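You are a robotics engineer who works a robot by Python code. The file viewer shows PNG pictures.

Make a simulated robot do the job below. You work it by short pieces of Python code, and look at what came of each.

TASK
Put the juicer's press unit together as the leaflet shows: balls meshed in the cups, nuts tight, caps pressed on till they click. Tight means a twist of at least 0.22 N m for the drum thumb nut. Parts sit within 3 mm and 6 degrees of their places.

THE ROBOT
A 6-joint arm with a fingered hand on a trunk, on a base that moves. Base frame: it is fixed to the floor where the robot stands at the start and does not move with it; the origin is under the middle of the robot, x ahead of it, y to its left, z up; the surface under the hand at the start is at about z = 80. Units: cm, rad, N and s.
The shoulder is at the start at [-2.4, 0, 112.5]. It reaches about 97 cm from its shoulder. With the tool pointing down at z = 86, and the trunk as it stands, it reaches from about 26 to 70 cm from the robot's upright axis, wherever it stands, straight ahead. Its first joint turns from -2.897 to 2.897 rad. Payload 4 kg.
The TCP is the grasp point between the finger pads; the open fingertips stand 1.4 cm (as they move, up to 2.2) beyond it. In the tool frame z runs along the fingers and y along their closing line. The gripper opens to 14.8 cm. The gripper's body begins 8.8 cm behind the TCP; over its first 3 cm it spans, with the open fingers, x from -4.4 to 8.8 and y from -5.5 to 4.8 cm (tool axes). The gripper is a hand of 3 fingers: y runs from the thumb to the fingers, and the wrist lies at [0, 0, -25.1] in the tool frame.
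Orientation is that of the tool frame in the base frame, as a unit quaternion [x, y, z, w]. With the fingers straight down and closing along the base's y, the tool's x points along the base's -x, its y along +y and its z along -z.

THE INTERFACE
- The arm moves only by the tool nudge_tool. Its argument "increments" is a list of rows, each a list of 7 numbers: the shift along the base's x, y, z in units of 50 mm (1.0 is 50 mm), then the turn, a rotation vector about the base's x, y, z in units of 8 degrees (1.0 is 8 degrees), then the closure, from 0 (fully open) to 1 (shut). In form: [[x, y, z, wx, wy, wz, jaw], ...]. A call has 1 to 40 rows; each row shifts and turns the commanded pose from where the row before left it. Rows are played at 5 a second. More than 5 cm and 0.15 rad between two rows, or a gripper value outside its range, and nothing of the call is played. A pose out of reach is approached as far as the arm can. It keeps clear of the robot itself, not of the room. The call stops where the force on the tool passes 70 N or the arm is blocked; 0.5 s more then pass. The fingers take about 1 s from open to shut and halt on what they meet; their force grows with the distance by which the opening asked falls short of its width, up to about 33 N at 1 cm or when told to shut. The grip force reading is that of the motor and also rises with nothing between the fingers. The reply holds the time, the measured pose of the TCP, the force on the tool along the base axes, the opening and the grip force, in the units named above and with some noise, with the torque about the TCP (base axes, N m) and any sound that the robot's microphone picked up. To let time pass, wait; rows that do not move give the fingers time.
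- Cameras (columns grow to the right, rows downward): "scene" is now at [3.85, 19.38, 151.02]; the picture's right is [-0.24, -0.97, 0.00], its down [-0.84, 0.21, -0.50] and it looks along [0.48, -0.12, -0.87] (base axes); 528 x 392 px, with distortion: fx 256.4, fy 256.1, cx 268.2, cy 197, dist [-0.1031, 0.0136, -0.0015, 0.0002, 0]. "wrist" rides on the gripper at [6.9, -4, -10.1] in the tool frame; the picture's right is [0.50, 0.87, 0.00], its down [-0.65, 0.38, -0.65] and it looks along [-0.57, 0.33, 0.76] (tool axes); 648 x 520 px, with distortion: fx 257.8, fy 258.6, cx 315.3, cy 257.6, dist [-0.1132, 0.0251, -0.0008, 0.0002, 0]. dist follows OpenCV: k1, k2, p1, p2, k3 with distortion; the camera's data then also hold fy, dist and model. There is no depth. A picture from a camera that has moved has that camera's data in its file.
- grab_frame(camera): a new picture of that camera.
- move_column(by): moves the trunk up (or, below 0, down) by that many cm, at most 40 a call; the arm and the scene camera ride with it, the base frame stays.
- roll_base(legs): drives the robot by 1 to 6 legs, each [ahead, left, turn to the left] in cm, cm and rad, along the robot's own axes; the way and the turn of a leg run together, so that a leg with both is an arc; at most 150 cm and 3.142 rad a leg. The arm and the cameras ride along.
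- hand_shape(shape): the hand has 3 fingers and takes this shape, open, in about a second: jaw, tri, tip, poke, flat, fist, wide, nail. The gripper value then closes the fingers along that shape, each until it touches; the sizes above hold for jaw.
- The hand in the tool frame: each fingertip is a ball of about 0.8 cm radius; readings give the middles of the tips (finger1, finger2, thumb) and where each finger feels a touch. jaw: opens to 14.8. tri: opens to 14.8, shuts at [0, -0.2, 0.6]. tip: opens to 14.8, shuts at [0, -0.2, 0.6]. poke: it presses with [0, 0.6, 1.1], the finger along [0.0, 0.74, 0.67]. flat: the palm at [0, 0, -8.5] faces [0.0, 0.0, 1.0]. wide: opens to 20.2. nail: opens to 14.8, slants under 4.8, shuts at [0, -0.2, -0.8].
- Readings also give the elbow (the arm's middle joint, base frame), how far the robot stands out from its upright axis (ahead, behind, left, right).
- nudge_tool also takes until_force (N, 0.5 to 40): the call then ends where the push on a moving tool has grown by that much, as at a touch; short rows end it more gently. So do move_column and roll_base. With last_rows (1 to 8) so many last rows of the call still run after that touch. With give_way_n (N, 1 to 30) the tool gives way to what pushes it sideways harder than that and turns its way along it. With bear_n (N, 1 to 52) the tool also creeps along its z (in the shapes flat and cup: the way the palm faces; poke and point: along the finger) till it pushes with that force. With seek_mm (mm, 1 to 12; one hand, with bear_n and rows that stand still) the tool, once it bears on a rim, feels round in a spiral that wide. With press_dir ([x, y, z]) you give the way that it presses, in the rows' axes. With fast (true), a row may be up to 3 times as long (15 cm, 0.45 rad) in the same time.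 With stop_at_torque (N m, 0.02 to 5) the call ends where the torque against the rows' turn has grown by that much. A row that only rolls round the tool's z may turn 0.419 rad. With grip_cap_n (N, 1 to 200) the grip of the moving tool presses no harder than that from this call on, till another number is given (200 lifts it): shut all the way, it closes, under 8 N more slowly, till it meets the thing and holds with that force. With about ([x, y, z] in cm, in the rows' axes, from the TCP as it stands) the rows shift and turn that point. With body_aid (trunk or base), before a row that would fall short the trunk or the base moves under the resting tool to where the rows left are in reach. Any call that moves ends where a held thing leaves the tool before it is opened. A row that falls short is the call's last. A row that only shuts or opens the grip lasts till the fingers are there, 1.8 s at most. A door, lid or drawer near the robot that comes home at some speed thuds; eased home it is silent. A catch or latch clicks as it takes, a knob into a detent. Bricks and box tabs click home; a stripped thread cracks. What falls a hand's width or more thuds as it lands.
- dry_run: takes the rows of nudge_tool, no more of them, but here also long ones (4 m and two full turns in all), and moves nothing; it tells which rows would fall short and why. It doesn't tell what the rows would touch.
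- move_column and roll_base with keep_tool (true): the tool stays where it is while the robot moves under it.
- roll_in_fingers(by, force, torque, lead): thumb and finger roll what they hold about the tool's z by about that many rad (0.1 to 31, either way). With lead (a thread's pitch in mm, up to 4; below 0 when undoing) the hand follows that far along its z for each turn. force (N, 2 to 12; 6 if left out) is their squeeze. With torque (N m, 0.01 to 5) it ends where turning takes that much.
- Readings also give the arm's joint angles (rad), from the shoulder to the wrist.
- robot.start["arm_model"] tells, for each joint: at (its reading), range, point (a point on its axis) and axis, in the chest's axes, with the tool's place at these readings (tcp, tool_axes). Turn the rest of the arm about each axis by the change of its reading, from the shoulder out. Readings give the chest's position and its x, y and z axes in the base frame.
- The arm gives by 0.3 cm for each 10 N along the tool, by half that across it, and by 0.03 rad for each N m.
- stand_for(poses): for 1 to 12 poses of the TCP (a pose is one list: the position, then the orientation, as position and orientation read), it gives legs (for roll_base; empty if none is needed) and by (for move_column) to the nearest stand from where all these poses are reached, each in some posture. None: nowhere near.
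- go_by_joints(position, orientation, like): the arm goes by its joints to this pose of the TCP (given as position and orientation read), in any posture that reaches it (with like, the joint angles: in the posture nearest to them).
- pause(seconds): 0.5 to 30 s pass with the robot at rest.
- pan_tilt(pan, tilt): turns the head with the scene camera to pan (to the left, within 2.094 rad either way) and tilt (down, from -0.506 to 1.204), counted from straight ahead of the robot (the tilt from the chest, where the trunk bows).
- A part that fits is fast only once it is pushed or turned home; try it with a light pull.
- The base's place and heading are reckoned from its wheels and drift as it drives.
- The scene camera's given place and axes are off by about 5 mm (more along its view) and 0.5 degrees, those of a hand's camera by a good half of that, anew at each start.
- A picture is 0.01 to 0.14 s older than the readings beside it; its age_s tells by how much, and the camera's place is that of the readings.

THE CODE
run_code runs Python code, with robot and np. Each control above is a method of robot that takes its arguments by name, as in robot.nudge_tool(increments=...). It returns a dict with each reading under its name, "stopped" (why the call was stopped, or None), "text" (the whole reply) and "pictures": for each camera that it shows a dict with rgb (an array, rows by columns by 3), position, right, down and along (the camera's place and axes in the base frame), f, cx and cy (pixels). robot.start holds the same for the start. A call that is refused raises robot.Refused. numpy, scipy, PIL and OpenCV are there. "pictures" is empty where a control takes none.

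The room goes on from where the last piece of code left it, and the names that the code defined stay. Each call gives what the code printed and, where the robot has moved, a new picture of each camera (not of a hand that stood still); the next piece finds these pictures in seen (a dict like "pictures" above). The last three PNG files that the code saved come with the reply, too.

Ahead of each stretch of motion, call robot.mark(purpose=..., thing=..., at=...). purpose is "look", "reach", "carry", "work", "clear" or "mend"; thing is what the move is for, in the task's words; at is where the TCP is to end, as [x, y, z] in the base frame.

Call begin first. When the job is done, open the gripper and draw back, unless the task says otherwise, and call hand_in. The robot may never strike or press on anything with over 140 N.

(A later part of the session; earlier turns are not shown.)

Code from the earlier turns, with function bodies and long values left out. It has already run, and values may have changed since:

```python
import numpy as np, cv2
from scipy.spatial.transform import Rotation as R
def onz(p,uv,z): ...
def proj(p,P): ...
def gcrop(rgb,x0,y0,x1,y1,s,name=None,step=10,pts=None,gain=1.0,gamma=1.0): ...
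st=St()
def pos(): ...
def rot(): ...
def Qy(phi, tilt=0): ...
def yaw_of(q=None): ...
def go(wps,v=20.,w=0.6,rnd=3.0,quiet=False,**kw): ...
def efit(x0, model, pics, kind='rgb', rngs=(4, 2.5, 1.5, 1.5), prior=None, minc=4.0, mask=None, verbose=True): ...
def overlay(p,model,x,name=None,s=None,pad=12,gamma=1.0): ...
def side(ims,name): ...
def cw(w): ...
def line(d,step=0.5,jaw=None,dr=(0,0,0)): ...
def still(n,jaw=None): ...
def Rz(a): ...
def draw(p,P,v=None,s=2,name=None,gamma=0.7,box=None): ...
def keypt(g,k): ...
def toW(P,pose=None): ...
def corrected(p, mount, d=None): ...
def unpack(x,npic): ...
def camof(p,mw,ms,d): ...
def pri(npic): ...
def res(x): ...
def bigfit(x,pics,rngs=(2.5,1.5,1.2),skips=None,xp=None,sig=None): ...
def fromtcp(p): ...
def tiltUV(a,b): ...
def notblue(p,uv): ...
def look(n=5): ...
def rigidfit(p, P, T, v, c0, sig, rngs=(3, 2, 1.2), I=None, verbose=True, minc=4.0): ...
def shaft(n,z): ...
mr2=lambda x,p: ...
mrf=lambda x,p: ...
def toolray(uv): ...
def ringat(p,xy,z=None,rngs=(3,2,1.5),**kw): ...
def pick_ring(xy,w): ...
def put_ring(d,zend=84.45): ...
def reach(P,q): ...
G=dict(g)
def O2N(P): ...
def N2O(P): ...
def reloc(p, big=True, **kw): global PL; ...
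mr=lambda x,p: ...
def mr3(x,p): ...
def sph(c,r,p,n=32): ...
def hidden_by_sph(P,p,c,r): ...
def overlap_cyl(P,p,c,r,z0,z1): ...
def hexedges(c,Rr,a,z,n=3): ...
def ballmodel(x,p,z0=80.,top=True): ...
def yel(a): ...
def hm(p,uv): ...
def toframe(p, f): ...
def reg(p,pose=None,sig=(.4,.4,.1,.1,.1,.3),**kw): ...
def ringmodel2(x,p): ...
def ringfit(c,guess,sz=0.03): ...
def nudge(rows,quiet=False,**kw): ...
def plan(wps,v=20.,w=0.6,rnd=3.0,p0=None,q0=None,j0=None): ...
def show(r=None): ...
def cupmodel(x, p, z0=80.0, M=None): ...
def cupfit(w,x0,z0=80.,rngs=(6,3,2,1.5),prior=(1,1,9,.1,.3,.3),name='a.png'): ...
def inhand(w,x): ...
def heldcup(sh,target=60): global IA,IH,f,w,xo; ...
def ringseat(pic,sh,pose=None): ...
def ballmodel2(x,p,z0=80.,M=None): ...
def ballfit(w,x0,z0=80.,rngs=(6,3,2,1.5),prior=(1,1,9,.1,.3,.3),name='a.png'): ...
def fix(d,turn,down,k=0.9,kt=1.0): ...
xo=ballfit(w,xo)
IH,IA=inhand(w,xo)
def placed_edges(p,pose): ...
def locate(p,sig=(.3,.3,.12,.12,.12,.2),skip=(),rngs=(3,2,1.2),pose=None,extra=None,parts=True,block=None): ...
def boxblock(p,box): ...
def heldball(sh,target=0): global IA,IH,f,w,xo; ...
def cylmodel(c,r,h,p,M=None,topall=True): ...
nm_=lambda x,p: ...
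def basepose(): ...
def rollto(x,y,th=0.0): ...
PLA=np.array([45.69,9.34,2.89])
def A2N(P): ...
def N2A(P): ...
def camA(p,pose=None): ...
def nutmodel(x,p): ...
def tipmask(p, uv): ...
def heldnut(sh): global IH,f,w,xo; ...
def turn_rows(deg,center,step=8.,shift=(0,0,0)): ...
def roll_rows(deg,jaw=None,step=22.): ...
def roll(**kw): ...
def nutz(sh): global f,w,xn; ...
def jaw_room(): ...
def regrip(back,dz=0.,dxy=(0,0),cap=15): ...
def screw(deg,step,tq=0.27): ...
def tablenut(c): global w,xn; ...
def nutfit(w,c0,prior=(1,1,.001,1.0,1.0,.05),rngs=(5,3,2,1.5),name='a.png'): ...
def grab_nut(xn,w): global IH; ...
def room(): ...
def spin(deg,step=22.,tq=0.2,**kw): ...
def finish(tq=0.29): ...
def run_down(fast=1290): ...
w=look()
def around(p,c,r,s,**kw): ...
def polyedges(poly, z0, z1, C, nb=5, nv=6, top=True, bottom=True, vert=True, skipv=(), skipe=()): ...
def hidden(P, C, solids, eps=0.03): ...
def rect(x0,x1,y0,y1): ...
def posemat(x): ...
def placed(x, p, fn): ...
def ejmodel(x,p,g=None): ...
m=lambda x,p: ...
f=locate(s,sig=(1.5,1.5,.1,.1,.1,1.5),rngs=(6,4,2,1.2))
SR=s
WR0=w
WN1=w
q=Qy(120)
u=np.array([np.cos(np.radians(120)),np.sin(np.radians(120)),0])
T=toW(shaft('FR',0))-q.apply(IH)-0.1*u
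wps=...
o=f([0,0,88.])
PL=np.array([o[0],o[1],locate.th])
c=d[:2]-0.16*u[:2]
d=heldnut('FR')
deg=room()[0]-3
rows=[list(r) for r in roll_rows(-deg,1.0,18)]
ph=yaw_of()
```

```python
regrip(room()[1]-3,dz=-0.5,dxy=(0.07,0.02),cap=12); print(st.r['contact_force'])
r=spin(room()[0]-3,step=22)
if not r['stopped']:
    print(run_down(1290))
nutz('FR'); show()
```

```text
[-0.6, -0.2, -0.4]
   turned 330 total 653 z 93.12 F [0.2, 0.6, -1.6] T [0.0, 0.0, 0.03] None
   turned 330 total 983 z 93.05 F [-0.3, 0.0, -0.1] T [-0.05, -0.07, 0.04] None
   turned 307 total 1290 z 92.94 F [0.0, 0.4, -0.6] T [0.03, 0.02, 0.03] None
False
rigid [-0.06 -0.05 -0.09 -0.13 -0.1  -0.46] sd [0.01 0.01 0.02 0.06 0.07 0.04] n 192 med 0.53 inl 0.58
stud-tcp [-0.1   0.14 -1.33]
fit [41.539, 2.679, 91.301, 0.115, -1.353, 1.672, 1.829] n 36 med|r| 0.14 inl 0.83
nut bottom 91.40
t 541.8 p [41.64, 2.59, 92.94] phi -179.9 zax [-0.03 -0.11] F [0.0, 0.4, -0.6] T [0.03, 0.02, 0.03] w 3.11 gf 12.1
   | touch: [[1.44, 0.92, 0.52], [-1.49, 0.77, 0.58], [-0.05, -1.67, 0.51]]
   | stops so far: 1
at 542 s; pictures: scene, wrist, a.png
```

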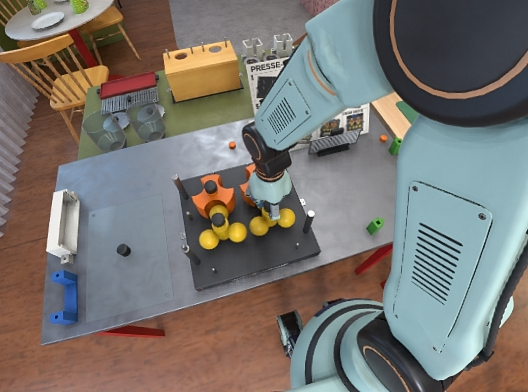

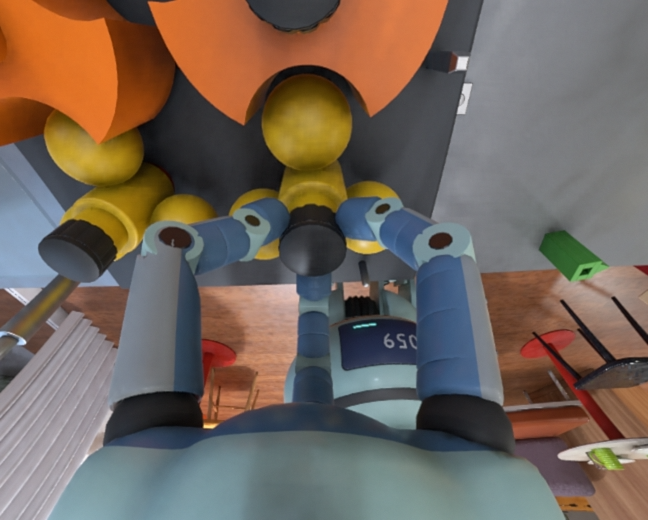

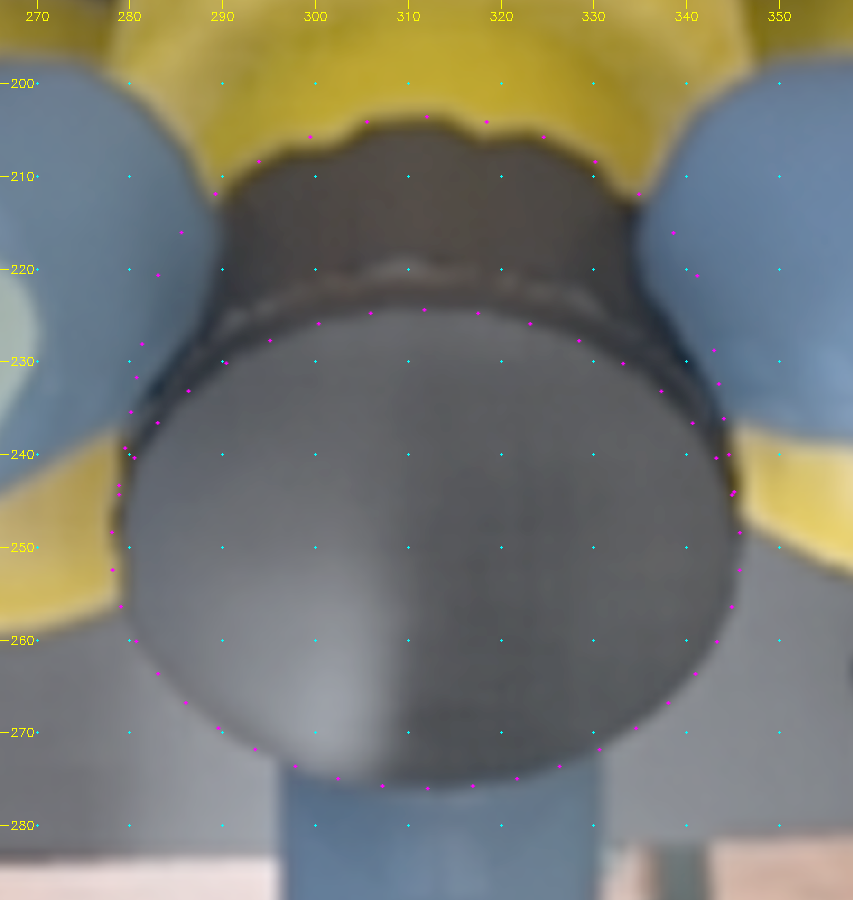

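```python
WFR=w
regrip(270,dz=-0.08,cap=15); print(st.r['contact_force'],st.r['wrist_torque'],room())
r=screw(240,6); print(st.turned, r['fingertips'])
```

```text
[-1.0, 0.4, -0.1] [-0.01, 0.01, 0.01] (np.float64(295.8754054055571), np.float64(39.87786254110531))
t 555.5 p [41.57, 2.6, 92.94] phi -85.6 zax [-0.16  0.04] F [0.0, -0.5, -0.4] T [-0.01, -0.01, 0.23] w 3.13 gf 14.8
   | touch: [[1.38, 0.9, 0.44], [-1.41, 0.82, 0.54], [0.15, -1.65, 0.46]]
   | stops so far: 1
   | stopped in row 30: the torque grew by the amount asked; the commanded pose is now the measured one
   err [-0.09 -0.05  0.  ]
   turned 176
1465.821930957735 [[1.96, 1.13, 0.46], [-1.74, 1.14, 0.56], [0.05, -2.23, 0.47]]
at 556 s; pictures: scene, wrist
```

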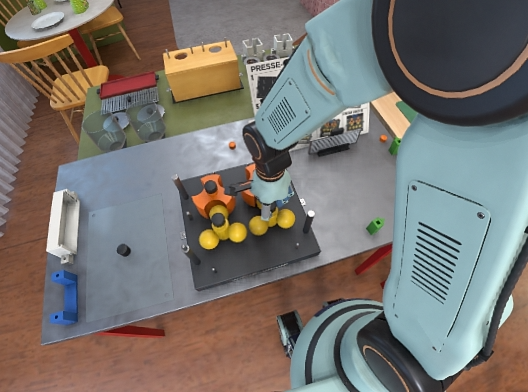

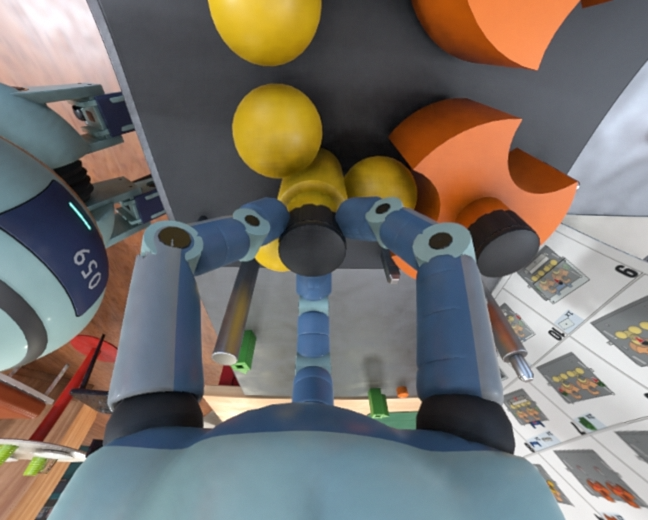

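```python
finish(); show(); print(st.r['fingertips'])
EJ=np.array([1.25,5.5,0.52,2.55,0.95,0.08,0.9])
mE=lambda x,p: ejmodel(np.r_[x[:4],0,0],p)
e2=A2N([57.23,-48.5,80]); e1=A2N([31.69,-26.92,80]); da=PL[2]-PLA[2]; print(e1,e2,da)
xE2=efit([e2[0],e2[1],-1.6+da,79.95],mE,[WN1,WR0],rngs=(6,4,2,1.5),mask=hm,prior=[1,1,3,.05])
xE1=efit([e1[0],e1[1],-77.4+da,79.95],mE,[WFR,SR],rngs=(4,2,1.5),mask=hm,prior=[1,1,3,.05])
side([overlay(WN1,mE,xE2,s=6),overlay(WFR,mE,xE1,s=8)],'a.png')
```

```text
+3.5 deg T [-0.03, 0.0, 0.36] stops so far: 1
t 556.4 p [41.55, 2.61, 92.93] phi -88.8 zax [0. 0.] F [1.0, -0.7, 0.1] T [-0.03, 0.0, 0.36] w 3.13 gf 14.6
   | touch: [[1.43, 0.92, 0.5], [-1.33, 0.78, 0.45], [0.03, -1.68, 0.48]]
   | stops so far: 1
[[1.96, 1.13, 0.46], [-1.74, 1.14, 0.56], [0.05, -2.23, 0.47]]
[ 32.9  -26.61  80.  ] [ 58.84 -47.7   80.  ] 1.0943438439833941
fit [58.792, -47.866, 1.094, 79.922] n 77 med|r| 0.26 inl 0.81
fit [32.509, -26.479, -75.395, 79.788] n 142 med|r| 0.39 inl 0.65
at 556 s; pictures: scene, wrist, a.png
```

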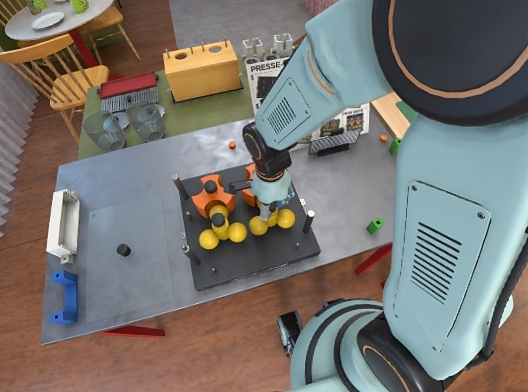

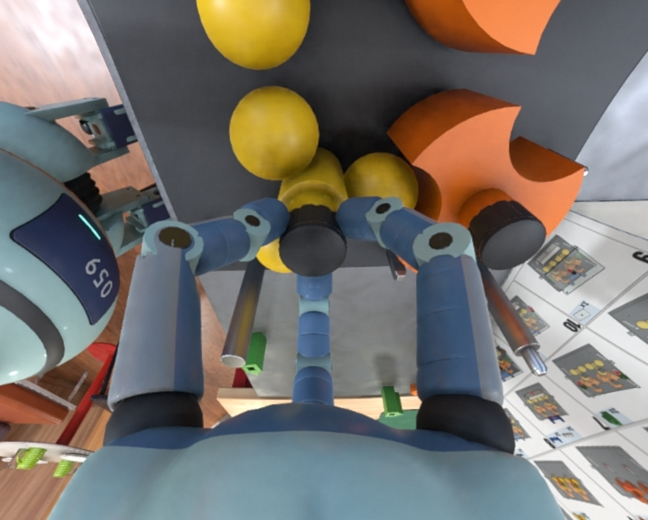

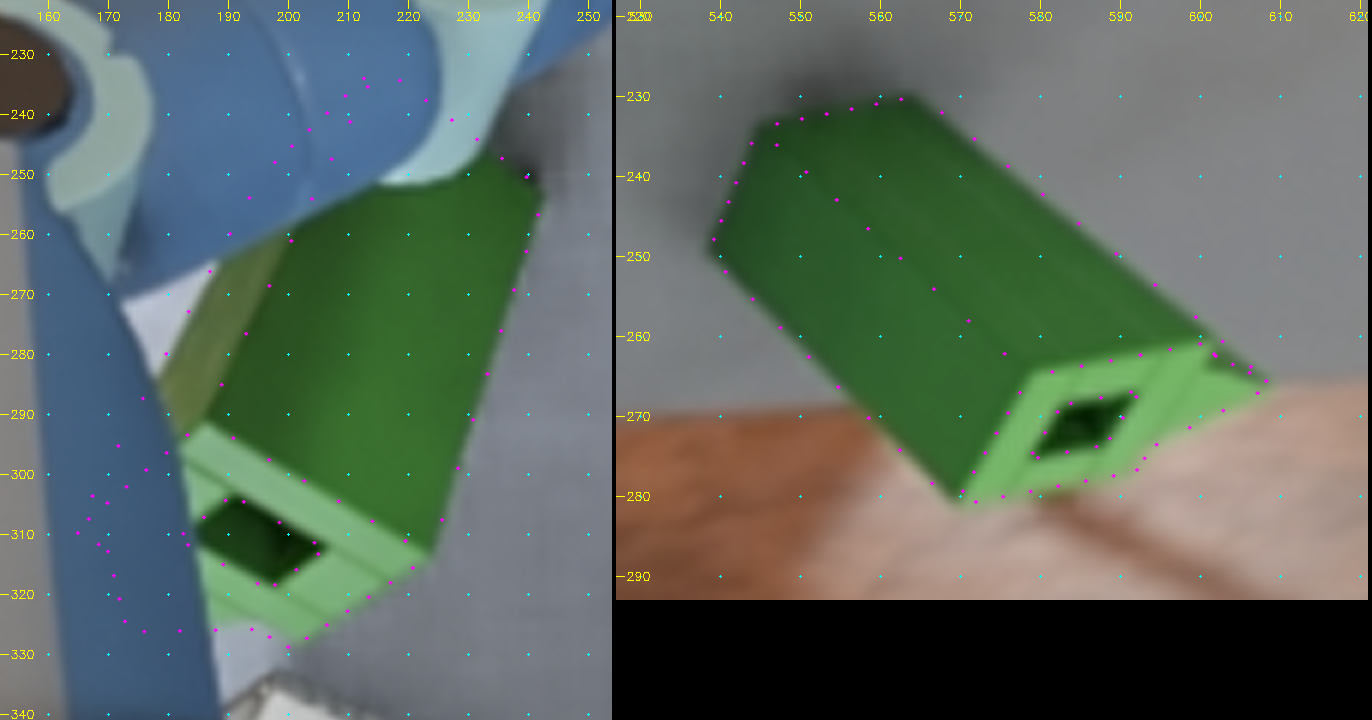

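```python
robot.mark(purpose='clear',thing='thumb nut 4',at=[42,1,99])
st.pc=pos(); st.qc=rot()
ang=0.6; ub=np.array([np.cos(np.radians(ang)),np.sin(np.radians(ang)),0])
T=np.r_[xE2[:2],88.0]-0.15*ub; q=Qy(ang-60)
rows=still(1,cw(4.6))+plan([(st.pc+[0,0,6.5],None,cw(5.3)),(st.pc+[3.5,-12,6.5],Qy(-82)),(np.r_[T[:2]+[-1.5,3],93],q),(np.r_[T[:2],90.5],q),(T,q)],v=20,w=0.72,rnd=2.0,j0=cw(4.6))
print(len(rows),robot.dry_run(increments=rows)['text'][:200])
nudge(rows[:4],quiet=True) if False else None
robot.mark(purpose='reach',thing='first green ejector',at=[T[0],T[1],85.3])
nudge(rows)
def tableej(x0):
    global w,xo
    w=look(); z=79.95+0.5*(w['tcp'][2]-st.pc[2])
    x=efit([x0[0],x0[1],x0[2],z],mE,[w],rngs=(6,4,2,1.5),mask=hm,prior=[1,1,3,.15]); overlay(w,mE,x,'a.png',gamma=0.8); xo=np.r_[x,0,0]
    print('ej-tcp',np.r_[x[:2],x[3]]-w['tcp'],'ang-phi',x[2]-yaw_of())
tableej(xE2)
```

```text
20 every row is in reach
fingertips at the last pose, as now bent (base frame): [[59.7, -46.0, 87.4], [59.7, -49.7, 87.4], [56.4, -47.9, 87.4]]
t 561.5 p [58.48, -47.9, 87.99] phi -60.2 zax [-0.16  0.16] F [-1.2, -0.1, -0.6] T [0.02, 0.02, 0.02] w 5.56 gf 0.1
   | stops so far: 1
   err [-0.16 -0.03 -0.01]
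fit [58.855, -47.785, 0.619, 79.956] n 69 med|r| 0.28 inl 0.70
ej-tcp [ 0.38  0.12 -8.03] ang-phi 60.86207159138909
at 562 s; pictures: scene, wrist, a.png
```

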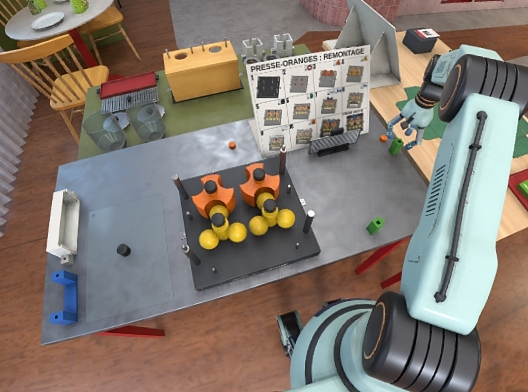

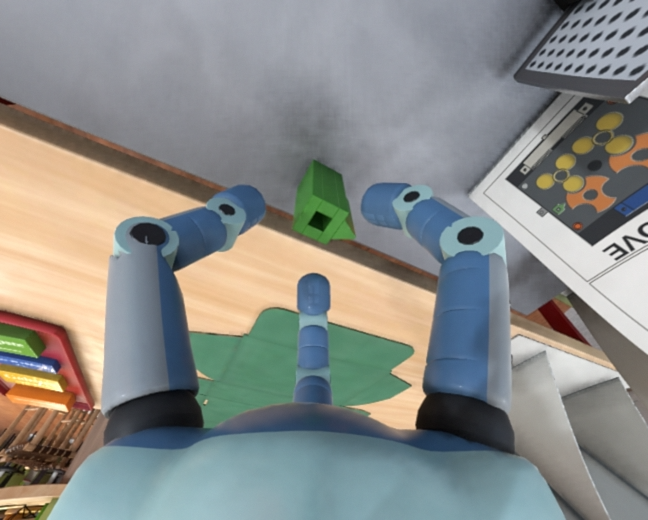

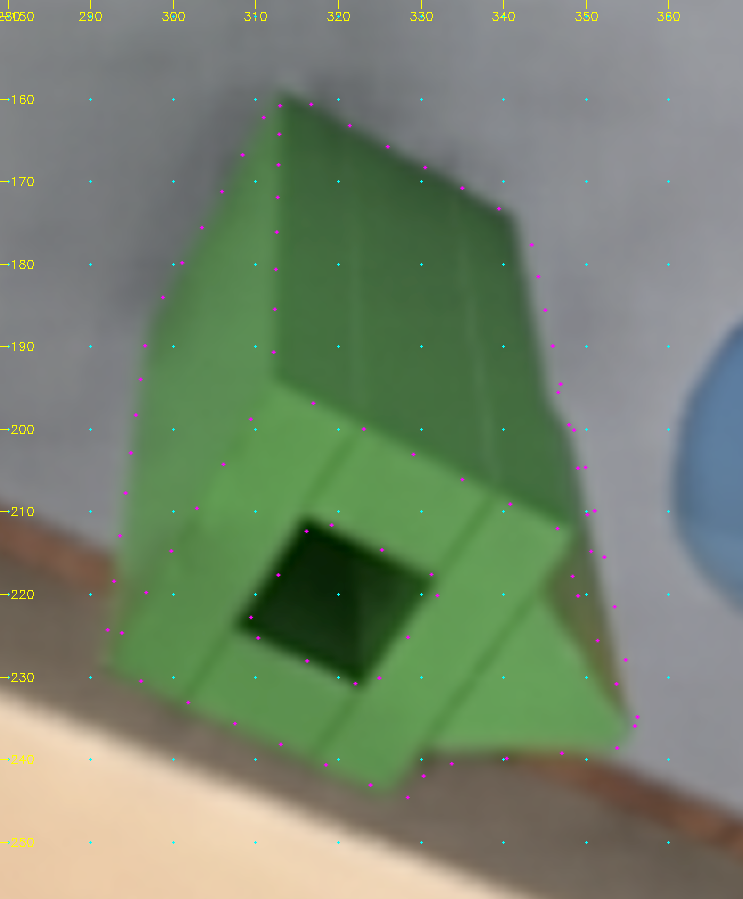

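```python
WE2=w
m=lambda x,p: ejmodel(np.r_[x[:4],0,0],p,x[4:])
x=efit([58.8,-47.8,0.6,79.95,1.2,5.5,0.52,2.5,0.8,0.1,0.9],m,[w],rngs=(3,2,1.5,1.2),mask=hm,prior=[1,1,3,.05,.2,.2,.1,.3,.3,.1,.3],minc=2.5); overlay(w,m,x,'a.png',gamma=0.8)
```

```text
fit [58.783, -47.745, -0.224, 79.951, 1.197, 5.566, 0.519, 2.574, 0.76, 0.015, 0.818] n 75 med|r| 0.23 inl 0.73
at 562 s; pictures: a.png
```

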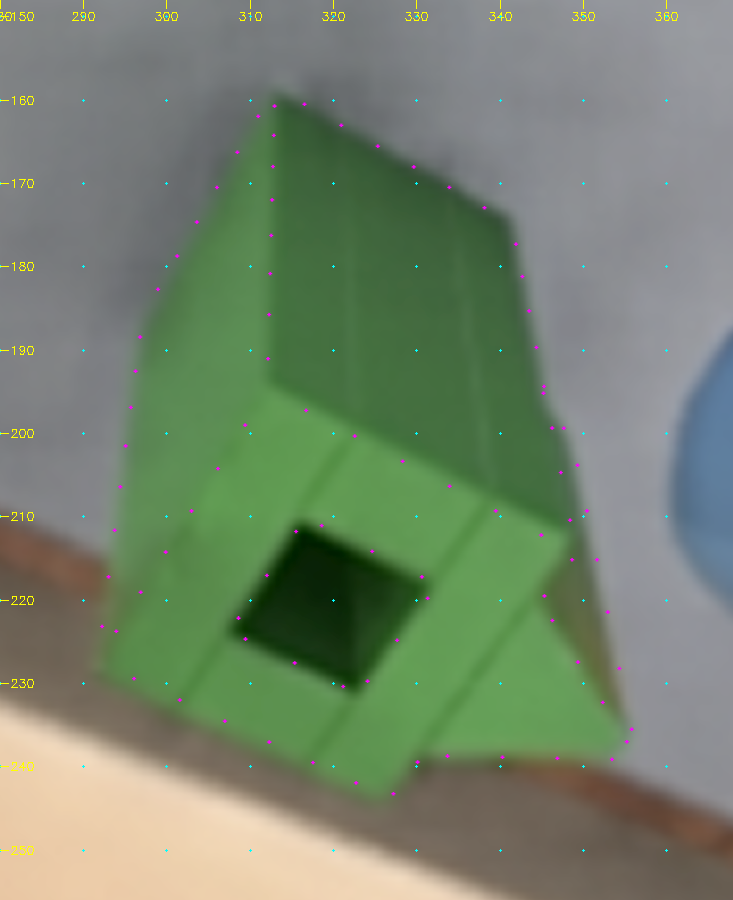

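```python
EJ=np.array([1.2,5.55,0.52,2.57,0.78,0.05,0.85]); xo=np.r_[x[:4],0,0]
def grab_ej():
    ub=np.array([np.cos(np.radians(xo[2])),np.sin(np.radians(xo[2])),0]); d=np.r_[xo[:2],xo[3]]-w['tcp']-0.15*ub
    go([(st.pc+[d[0]*0.9,d[1]*0.9,-1.0],None),(st.pc+[d[0]*0.9,d[1]*0.9,d[2]+5.3],None,cw(4.4))],v=7,rnd=0.4,quiet=True)
    nudge(still(3,1.0),grip_cap_n=12); print(st.r['fingertips'])
def ejfit(w,x0,prior=(.5,.5,5,.3,3,3),rngs=(5,3,2,1.5),name='a.png'):
    x=efit(x0,ejmodel,[w],rngs=rngs,mask=tipmask,prior=prior,minc=2.5); overlay(w,ejmodel,x,name,gamma=0.8); return x
def toHand(w,x):
    M,O=posemat(x); return w['q'].inv()*R.from_matrix(M), w['q'].inv().apply(O-w['tcp'])
def fromHand(w,H):
    Rm=w['q']*H[0]; O=w['tcp']+w['q'].apply(H[1]); z=Rm.apply([0,0,1.]); ax=np.cross([0,0,1.],z); t=ax/max(np.linalg.norm(ax),1e-9)*np.arccos(np.clip(z[2],-1,1))
    a=(R.from_rotvec(t).inv()*Rm).as_rotvec()[2]; return np.array([O[0],O[1],np.degrees(a),O[2],*np.degrees(t[:2])])
grab_ej()
w=look(); xo=ejfit(w,xo); HH=toHand(w,xo); print(HH[1],xo[2]-yaw_of())
```

```text
t 564.5 p [58.68, -47.81, 85.43] phi -60.2 zax [-0.16  0.  ] F [-0.7, 0.1, -0.5] T [0.02, -0.01, -0.02] w 2.16 gf 11.8
   | mean force: [0.07, 0.01, 0.09]
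   | touch: [[1.34, 0.88, 0.59], [-1.21, 0.77, 0.57], [-0.01, -0.94, 0.53]]
   | stops so far: 1
   err [-0.1  -0.08  0.17]
[[1.9, 0.89, 0.55], [-1.85, 0.79, 0.61], [0.0, -1.41, 0.53]]
fit [58.622, -47.625, -1.45, 80.138, 0.641, 2.98] n 54 med|r| 0.17 inl 0.76
[ 0.18 -0.04  5.29] 58.79315782756825
at 565 s; pictures: scene, wrist, a.png
```

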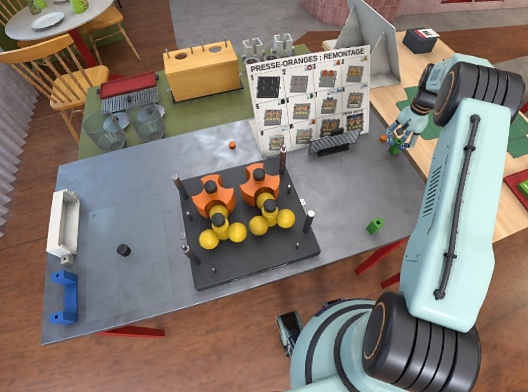

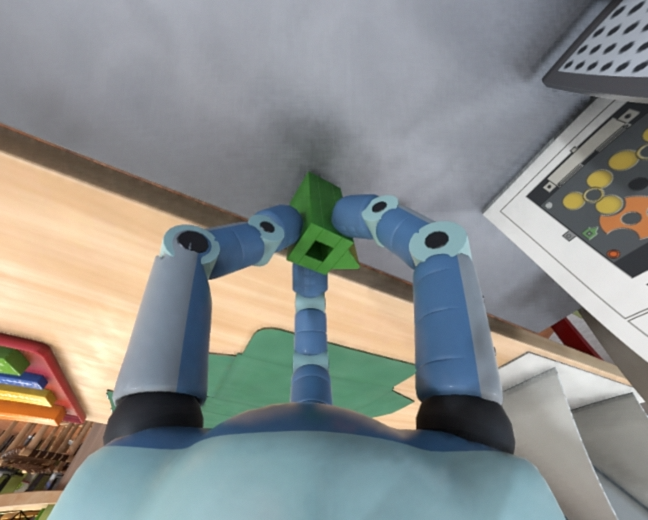

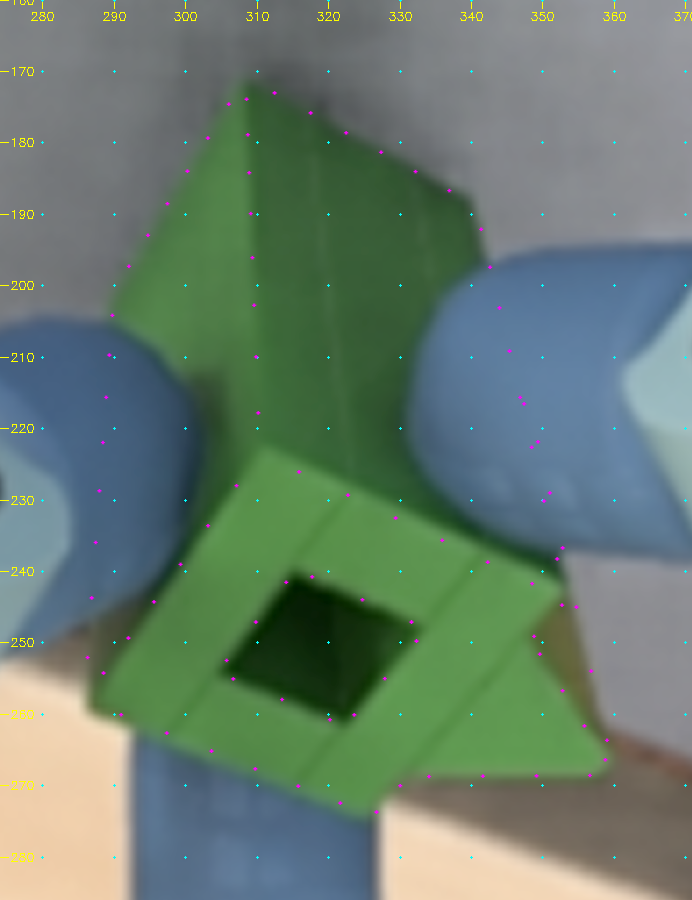

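```python
def handpose(H,O,ang):
    # tool pose that puts the held part upright at O with angle ang
    q=R.from_euler('z',ang,degrees=True)*H[0].inv(); return np.asarray(O,float)-q.apply(H[1]),q
def heldej(pin,ang):
    global w,f,xo,HH
    w=look(); f=locate(w,block=boxblock(w,(275,160,368,280)))
    xo=ejfit(w,fromHand(w,HH)); HH=toHand(w,xo)
    P=f(keypt(G,pin)); d=P-np.r_[xo[:2],xo[3]]; turn=(locate.th+ang-xo[2]+180)%360-180
    print('pin-bore',d[:2],'bottom z %.2f'%(xo[3]-(P[2]-G['zq'])),'turn %.1f'%turn,'tilt',xo[4:]); return d,turn
pin=toW(keypt(G,'sq_RR')); T,q=handpose(HH,[pin[0],pin[1]-0.1,88.1],PL[2]+90)
wps=[(st.pc+[0,0,6],None),(st.pc+[-4,12,11],Qy(-35)),(np.r_[T[:2]+[0.3,-5],97],q),(np.r_[T[:2]+[0,-0.2],96],q),(T,q)]
rows=plan(wps,v=18,w=0.7,rnd=1.8); print(len(rows),robot.dry_run(increments=rows)['text'][:100],T)
robot.mark(purpose='carry',thing='first green ejector to the right square pin',at=T.tolist())
nudge(rows); d,turn=heldej('sq_RR',90)
```

```text
19 every row is in reach
fingertips at the last pose, as now bent (base frame): [[47.6, -4.5, 92.8], [5 [49.58 -5.2  93.39]
t 568.8 p [49.51, -5.16, 93.39] phi 34.5 zax [0.24 2.65] F [-0.7, 0.1, -0.6] T [0.02, -0.03, -0.02] w 2.02 gf 12.2
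   | touch: [[1.3, 1.07, 0.63], [-1.29, 1.1, 0.62], [-0.01, -0.76, 0.53]]
   | stops so far: 1
   err [-0.07  0.04  0.  ]
rigid [-0.08 -0.19  0.08 -0.06  0.01 -0.24] sd [0.02 0.01 0.02 0.06 0.08 0.05] n 198 med 0.38 inl 0.69
fit [49.297, -4.983, 92.664, 88.165, -1.549, 0.01] n 52 med|r| 0.21 inl 0.81
pin-bore [ 0.05 -0.1 ] bottom z 88.09 turn 1.1 tilt [-1.55  0.01]
at 569 s; pictures: scene, wrist, a.png
```

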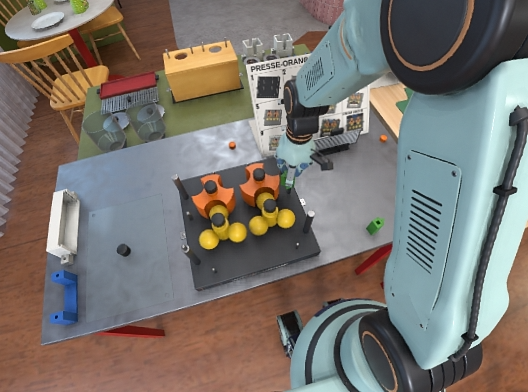

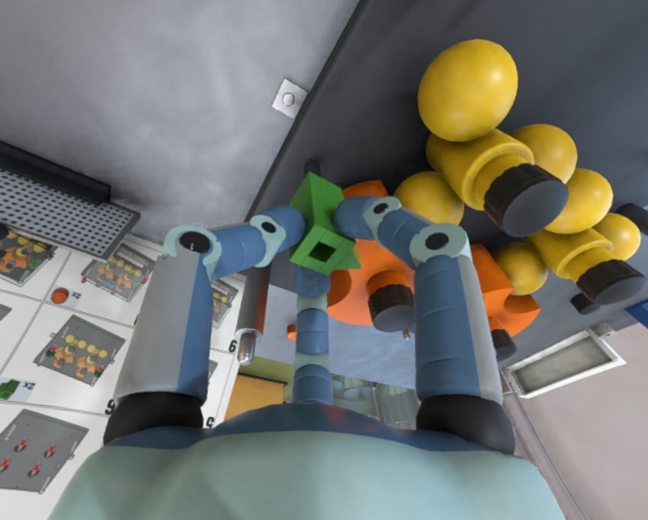

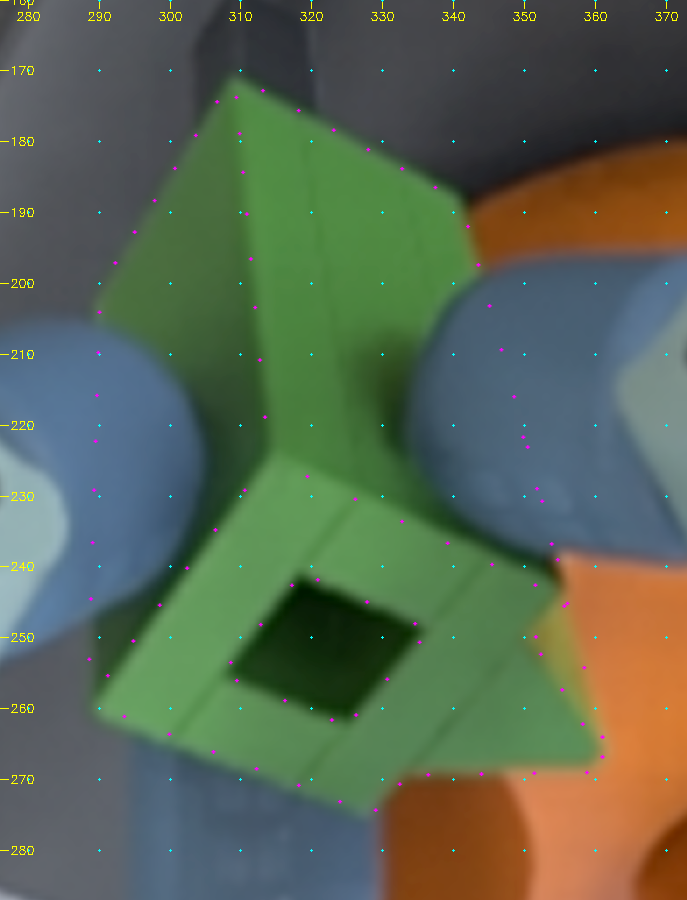

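```python
draw(w,locate.P,locate.v,s=2,name='b.png')
nudge(fix(d,turn,0.65,kt=0.7)); d,turn=heldej('sq_RR',90)
gcrop(w['rgb'],280,140,350,200,12,'c.png',pts=proj(w,locate.P[locate.v]),gamma=0.5)
```

```text
t 569.6 p [49.54, -5.53, 92.68] phi 35.4 zax [0.39 3.92] F [-1.0, -0.5, -0.8] T [0.02, -0.03, 0.02] w 2.05 gf 11.9
   | touch: [[1.38, 1.12, 0.61], [-1.2, 1.03, 0.65], [0.07, -0.77, 0.47]]
   | stops so far: 1
   err [-0.09 -0.14 -0.06]
rigid [-0.15 -0.31  0.01 -0.   -0.03 -0.54] sd [0.02 0.01 0.02 0.06 0.07 0.05] n 198 med 0.33 inl 0.68
fit [49.349, -5.229, 93.912, 87.411, -0.474, -0.103] n 52 med|r| 0.25 inl 0.77
pin-bore [-0.06  0.03] bottom z 87.41 turn -0.5 tilt [-0.47 -0.1 ]
at 570 s; pictures: scene, wrist, b.png, a.png, c.png
```

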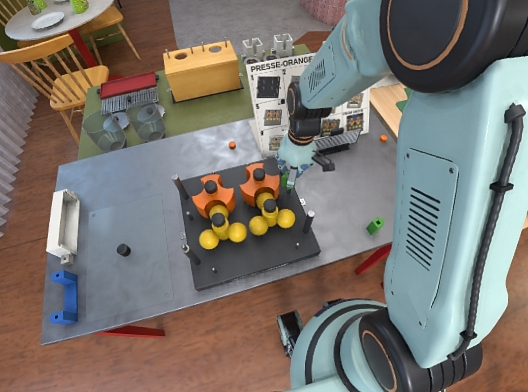

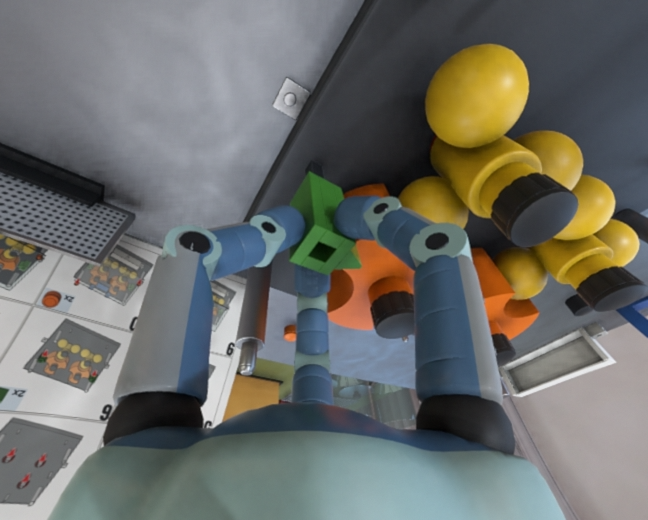

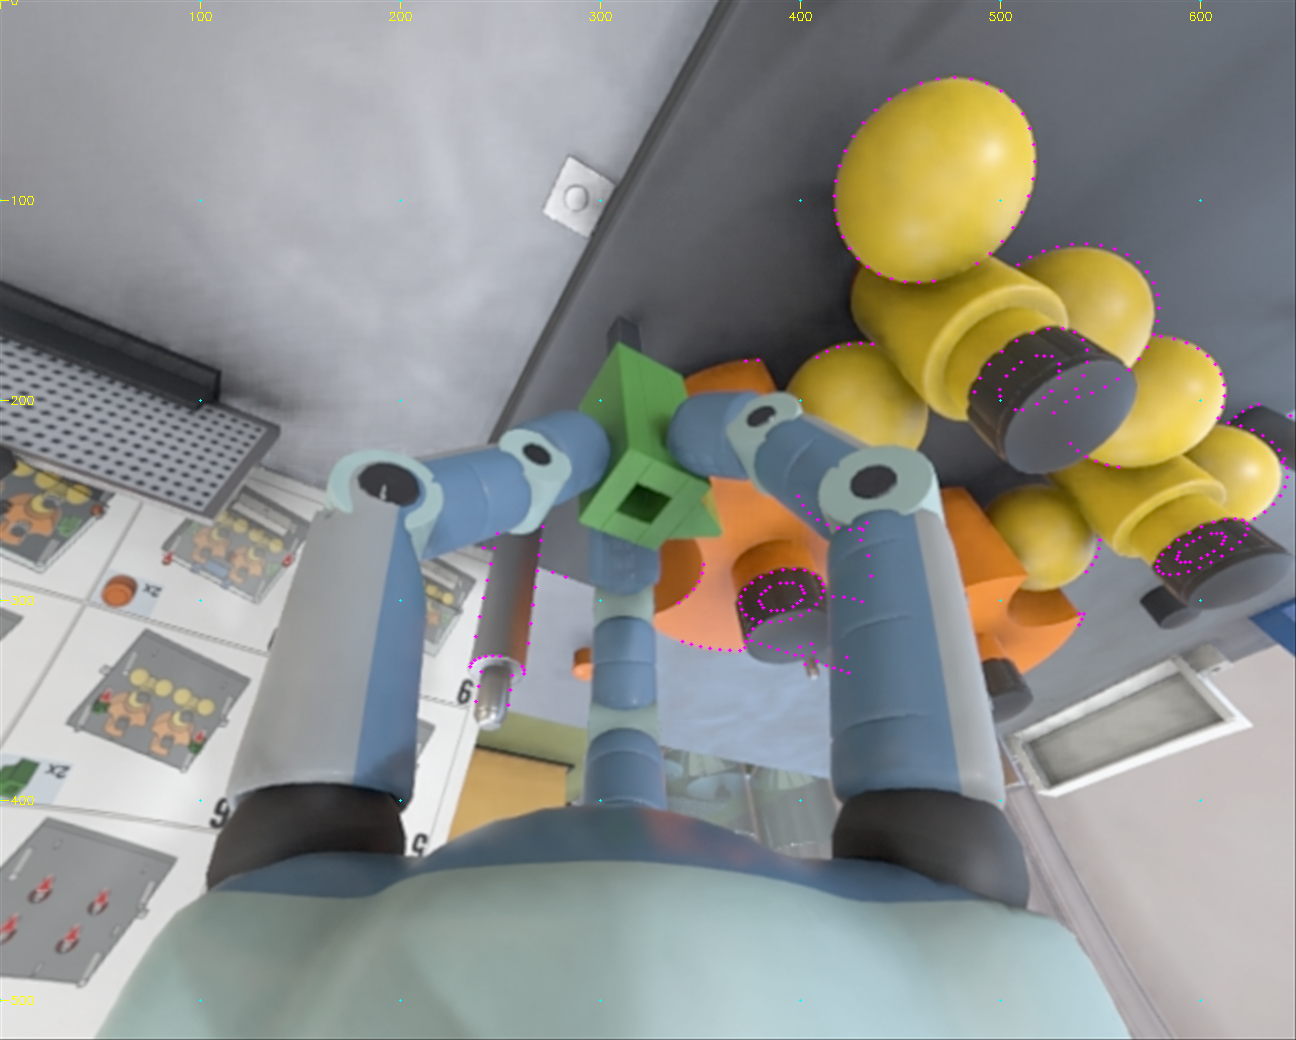

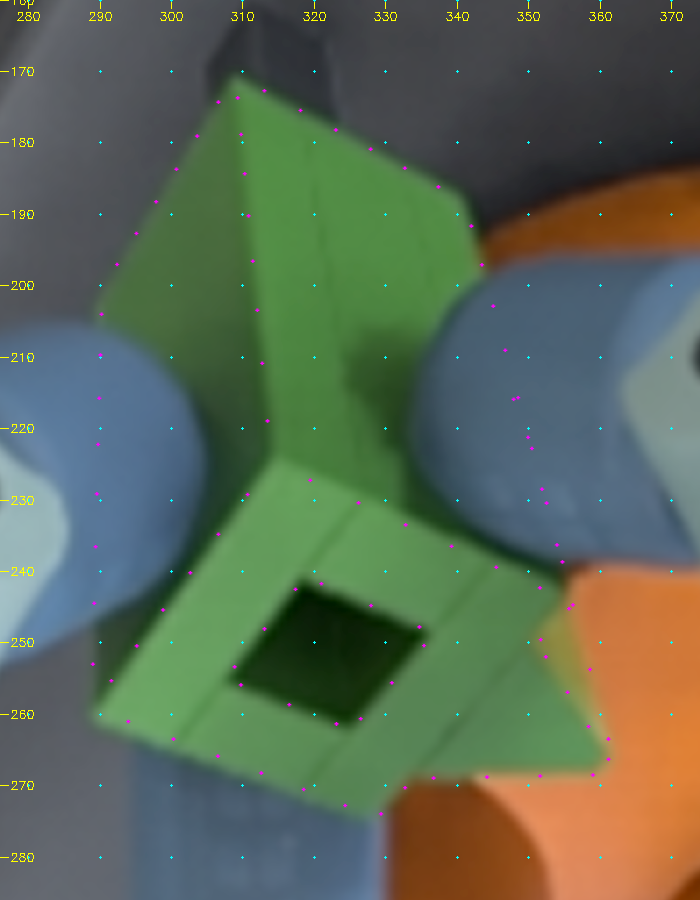

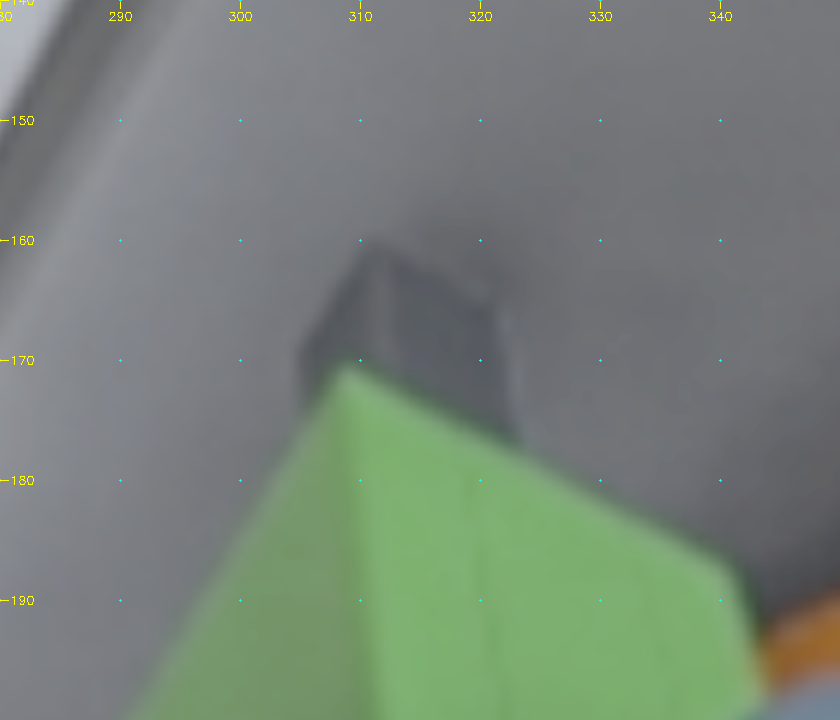

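```python
dz=f([0,0,88.])[2]-88
for z in (83.2,83.38):
    A=np.array([onz(w,uv,z+dz) for uv in ([311,160],[321,165.5],[304.7,169])]); c=(A[1]+A[2])/2
    print(z,A[:,:2].round(2).tolist(),c[:2]-xo[:2],np.linalg.norm(A[1]-A[0]),np.linalg.norm(A[2]-A[0]))
```

```text
83.2 [[48.96, -5.65], [48.88, -4.76], [49.83, -5.64]] [0.   0.03] 0.8938271276034606 0.8692586562898172
83.38 [[48.9, -5.7], [48.83, -4.82], [49.76, -5.69]] [-0.06 -0.02] 0.8854011205583755 0.8610642534397526
at 570 s; pictures: none, as the robot has not moved
```

```python
robot.mark(purpose='carry',thing='first green ejector down its pin',at=(st.pc+[0,0,-3.9]).tolist())
nudge(line([-0.04,0.02,-0.9],0.25)+line([0,0,-3.0],0.4),until_force=7); d,turn=heldej('sq_RR',90)
```

```text
t 572.4 p [49.47, -5.42, 88.93] phi 35.4 zax [0.39 3.8 ] F [-0.3, -1.2, -0.2] T [-0.02, 0.04, 0.01] w 1.98 gf 11.2
   | touch: [[1.38, 0.96, 0.66], [-1.2, 0.92, 0.58], [0.01, -0.81, 0.48]]
   | stops so far: 1
   err [-0.12 -0.05  0.09]
rigid [-0.11 -0.21  0.04  0.04 -0.01 -0.39] sd [0.01 0.01 0.01 0.05 0.07 0.06] n 175 med 0.30 inl 0.71
fit [49.234, -5.174, 93.302, 83.697, -0.496, 0.172] n 52 med|r| 0.20 inl 0.87
pin-bore [0.09 0.08] bottom z 83.66 turn 0.3 tilt [-0.5   0.17]
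at 572 s; pictures: scene, wrist, a.png
```

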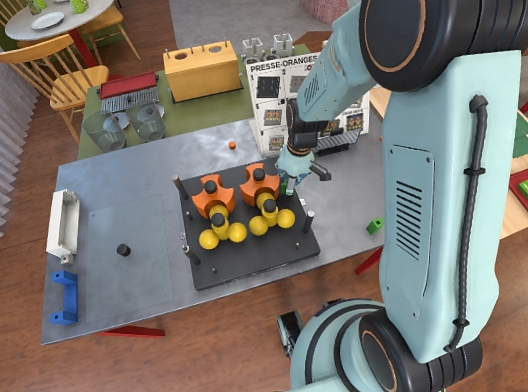

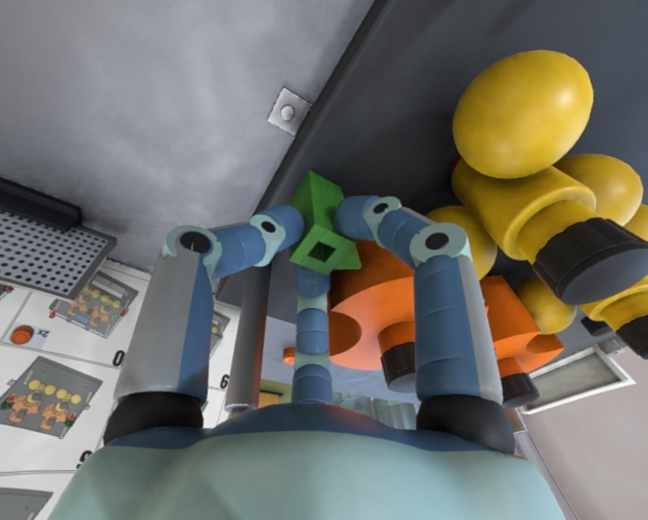

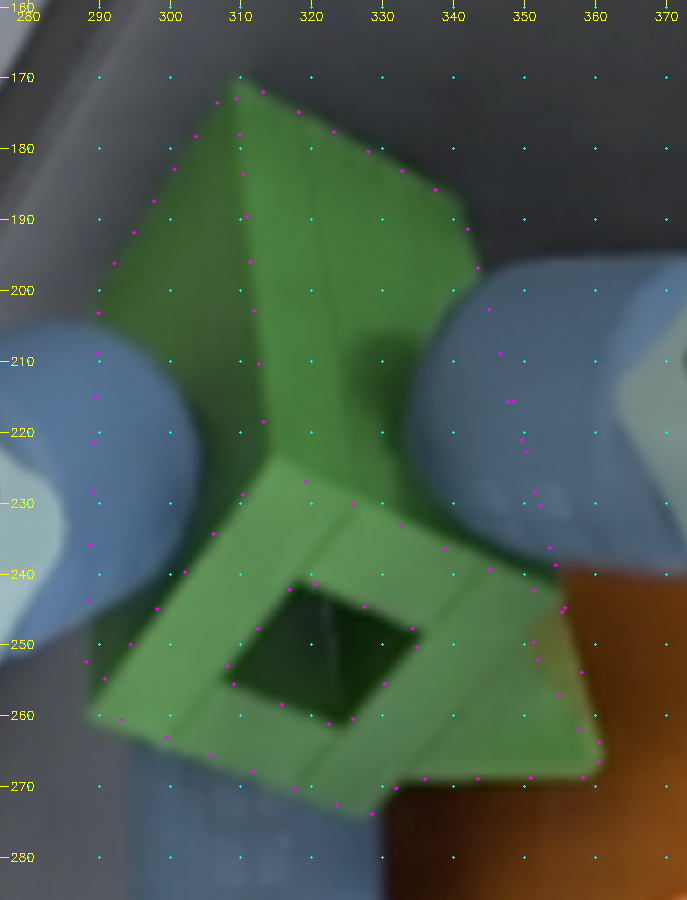

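```python
nudge(line([0,0,-0.7],0.15),until_force=6); d,turn=heldej('sq_RR',90)
```

```text
t 573.6 p [49.54, -5.55, 88.81] phi 35.4 zax [0.28 3.8 ] F [-1.8, -0.4, 0.8] T [0.01, 0.03, -0.03] w 1.98 gf 11.7
   | touch: [[1.37, 1.03, 0.59], [-1.23, 0.88, 0.67], [-0.02, -0.81, 0.63]]
   | stops so far: 1
   | stopped in row 4: the force on the tool changed by as much as was asked; the commanded pose now lies on the row's line, as far along as the tool got
   err [-0.05 -0.18  0.  ]
rigid [-0.07 -0.31  0.09  0.04  0.   -0.49] sd [0.02 0.01 0.01 0.04 0.07 0.07] n 179 med 0.40 inl 0.60
fit [49.263, -5.269, 93.007, 83.577, -0.143, 0.311] n 51 med|r| 0.15 inl 0.82
pin-bore [0.1  0.06] bottom z 83.49 turn 0.5 tilt [-0.14  0.31]
at 574 s; pictures: scene, wrist, a.png
```

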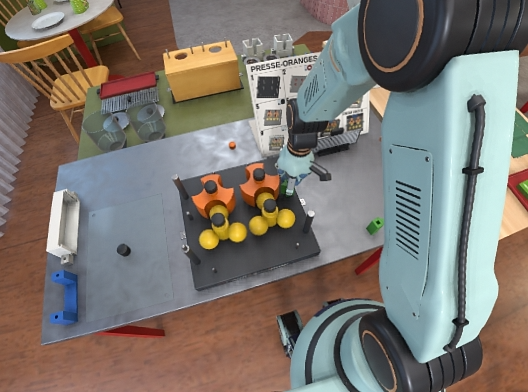

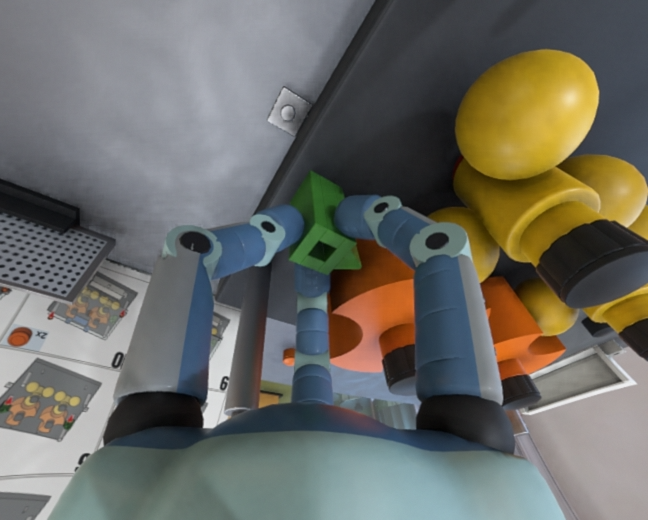

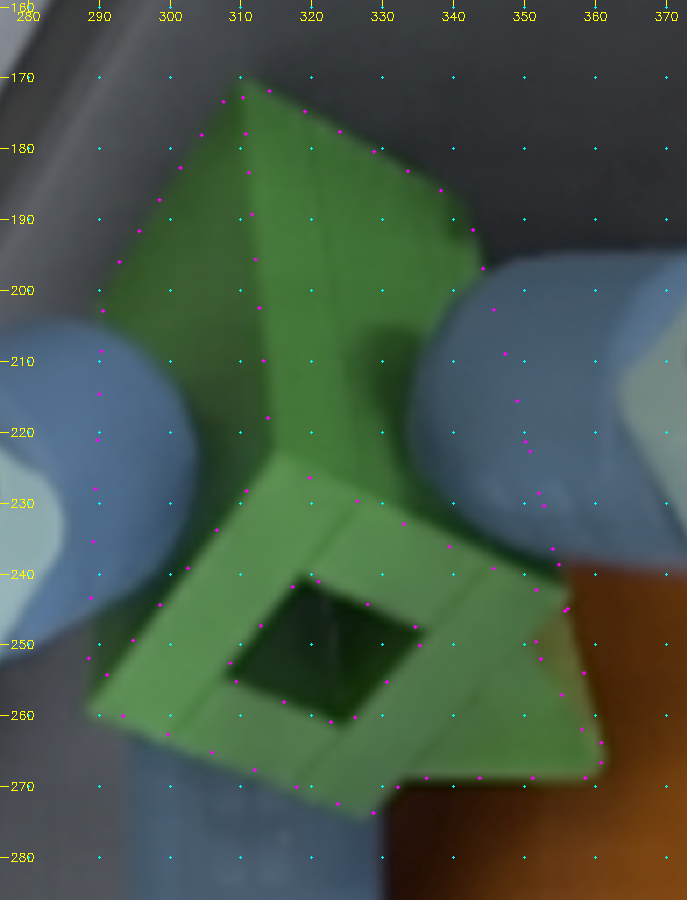

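```python
robot.mark(purpose='clear',thing='first green ejector',at=(st.pc+[0,-0.3,3]).tolist())
ang=-75.8; ub=np.array([np.cos(np.radians(ang)),np.sin(np.radians(ang)),0])
T=np.r_[32.6,-26.55,88.0]-0.15*ub; q=Qy(ang-60)
rows=still(2,cw(3.4))+plan([(st.pc+[0,-0.15,3],None,cw(3.6)),(st.pc+[-0.5,-1.5,8.5],Qy(28),cw(5.3)),([44,-17,98],Qy(-50)),(np.r_[T[:2]+[1,1],94],Qy(-128)),(np.r_[T[:2],90.5],q),(T,q)],v=18,w=0.73,rnd=1.5,j0=cw(3.4))
print(len(rows),robot.dry_run(increments=rows)['text'][:100])
robot.mark(purpose='reach',thing='second green ejector',at=[T[0],T[1],85.3])
nudge(rows); tableej([32.6,-26.55,ang]); WE1=w
```

```text
28 every row is in reach
fingertips at the last pose, as now bent (base frame): [[34.7, -27.1, 87.2], [
t 580.2 p [32.36, -26.6, 87.61] phi -136.8 zax [ 0.03 -0.23] F [-0.1, 0.8, -1.0] T [0.03, 0.01, 0.02] w 5.36 gf 0.0
   | stops so far: 1
   err [-0.2  -0.2  -0.39]
fit [32.596, -26.622, -75.951, 79.903] n 77 med|r| 0.36 inl 0.73
ej-tcp [ 0.24 -0.02 -7.71] ang-phi 60.83669022611328
at 580 s; pictures: scene, wrist, a.png
```

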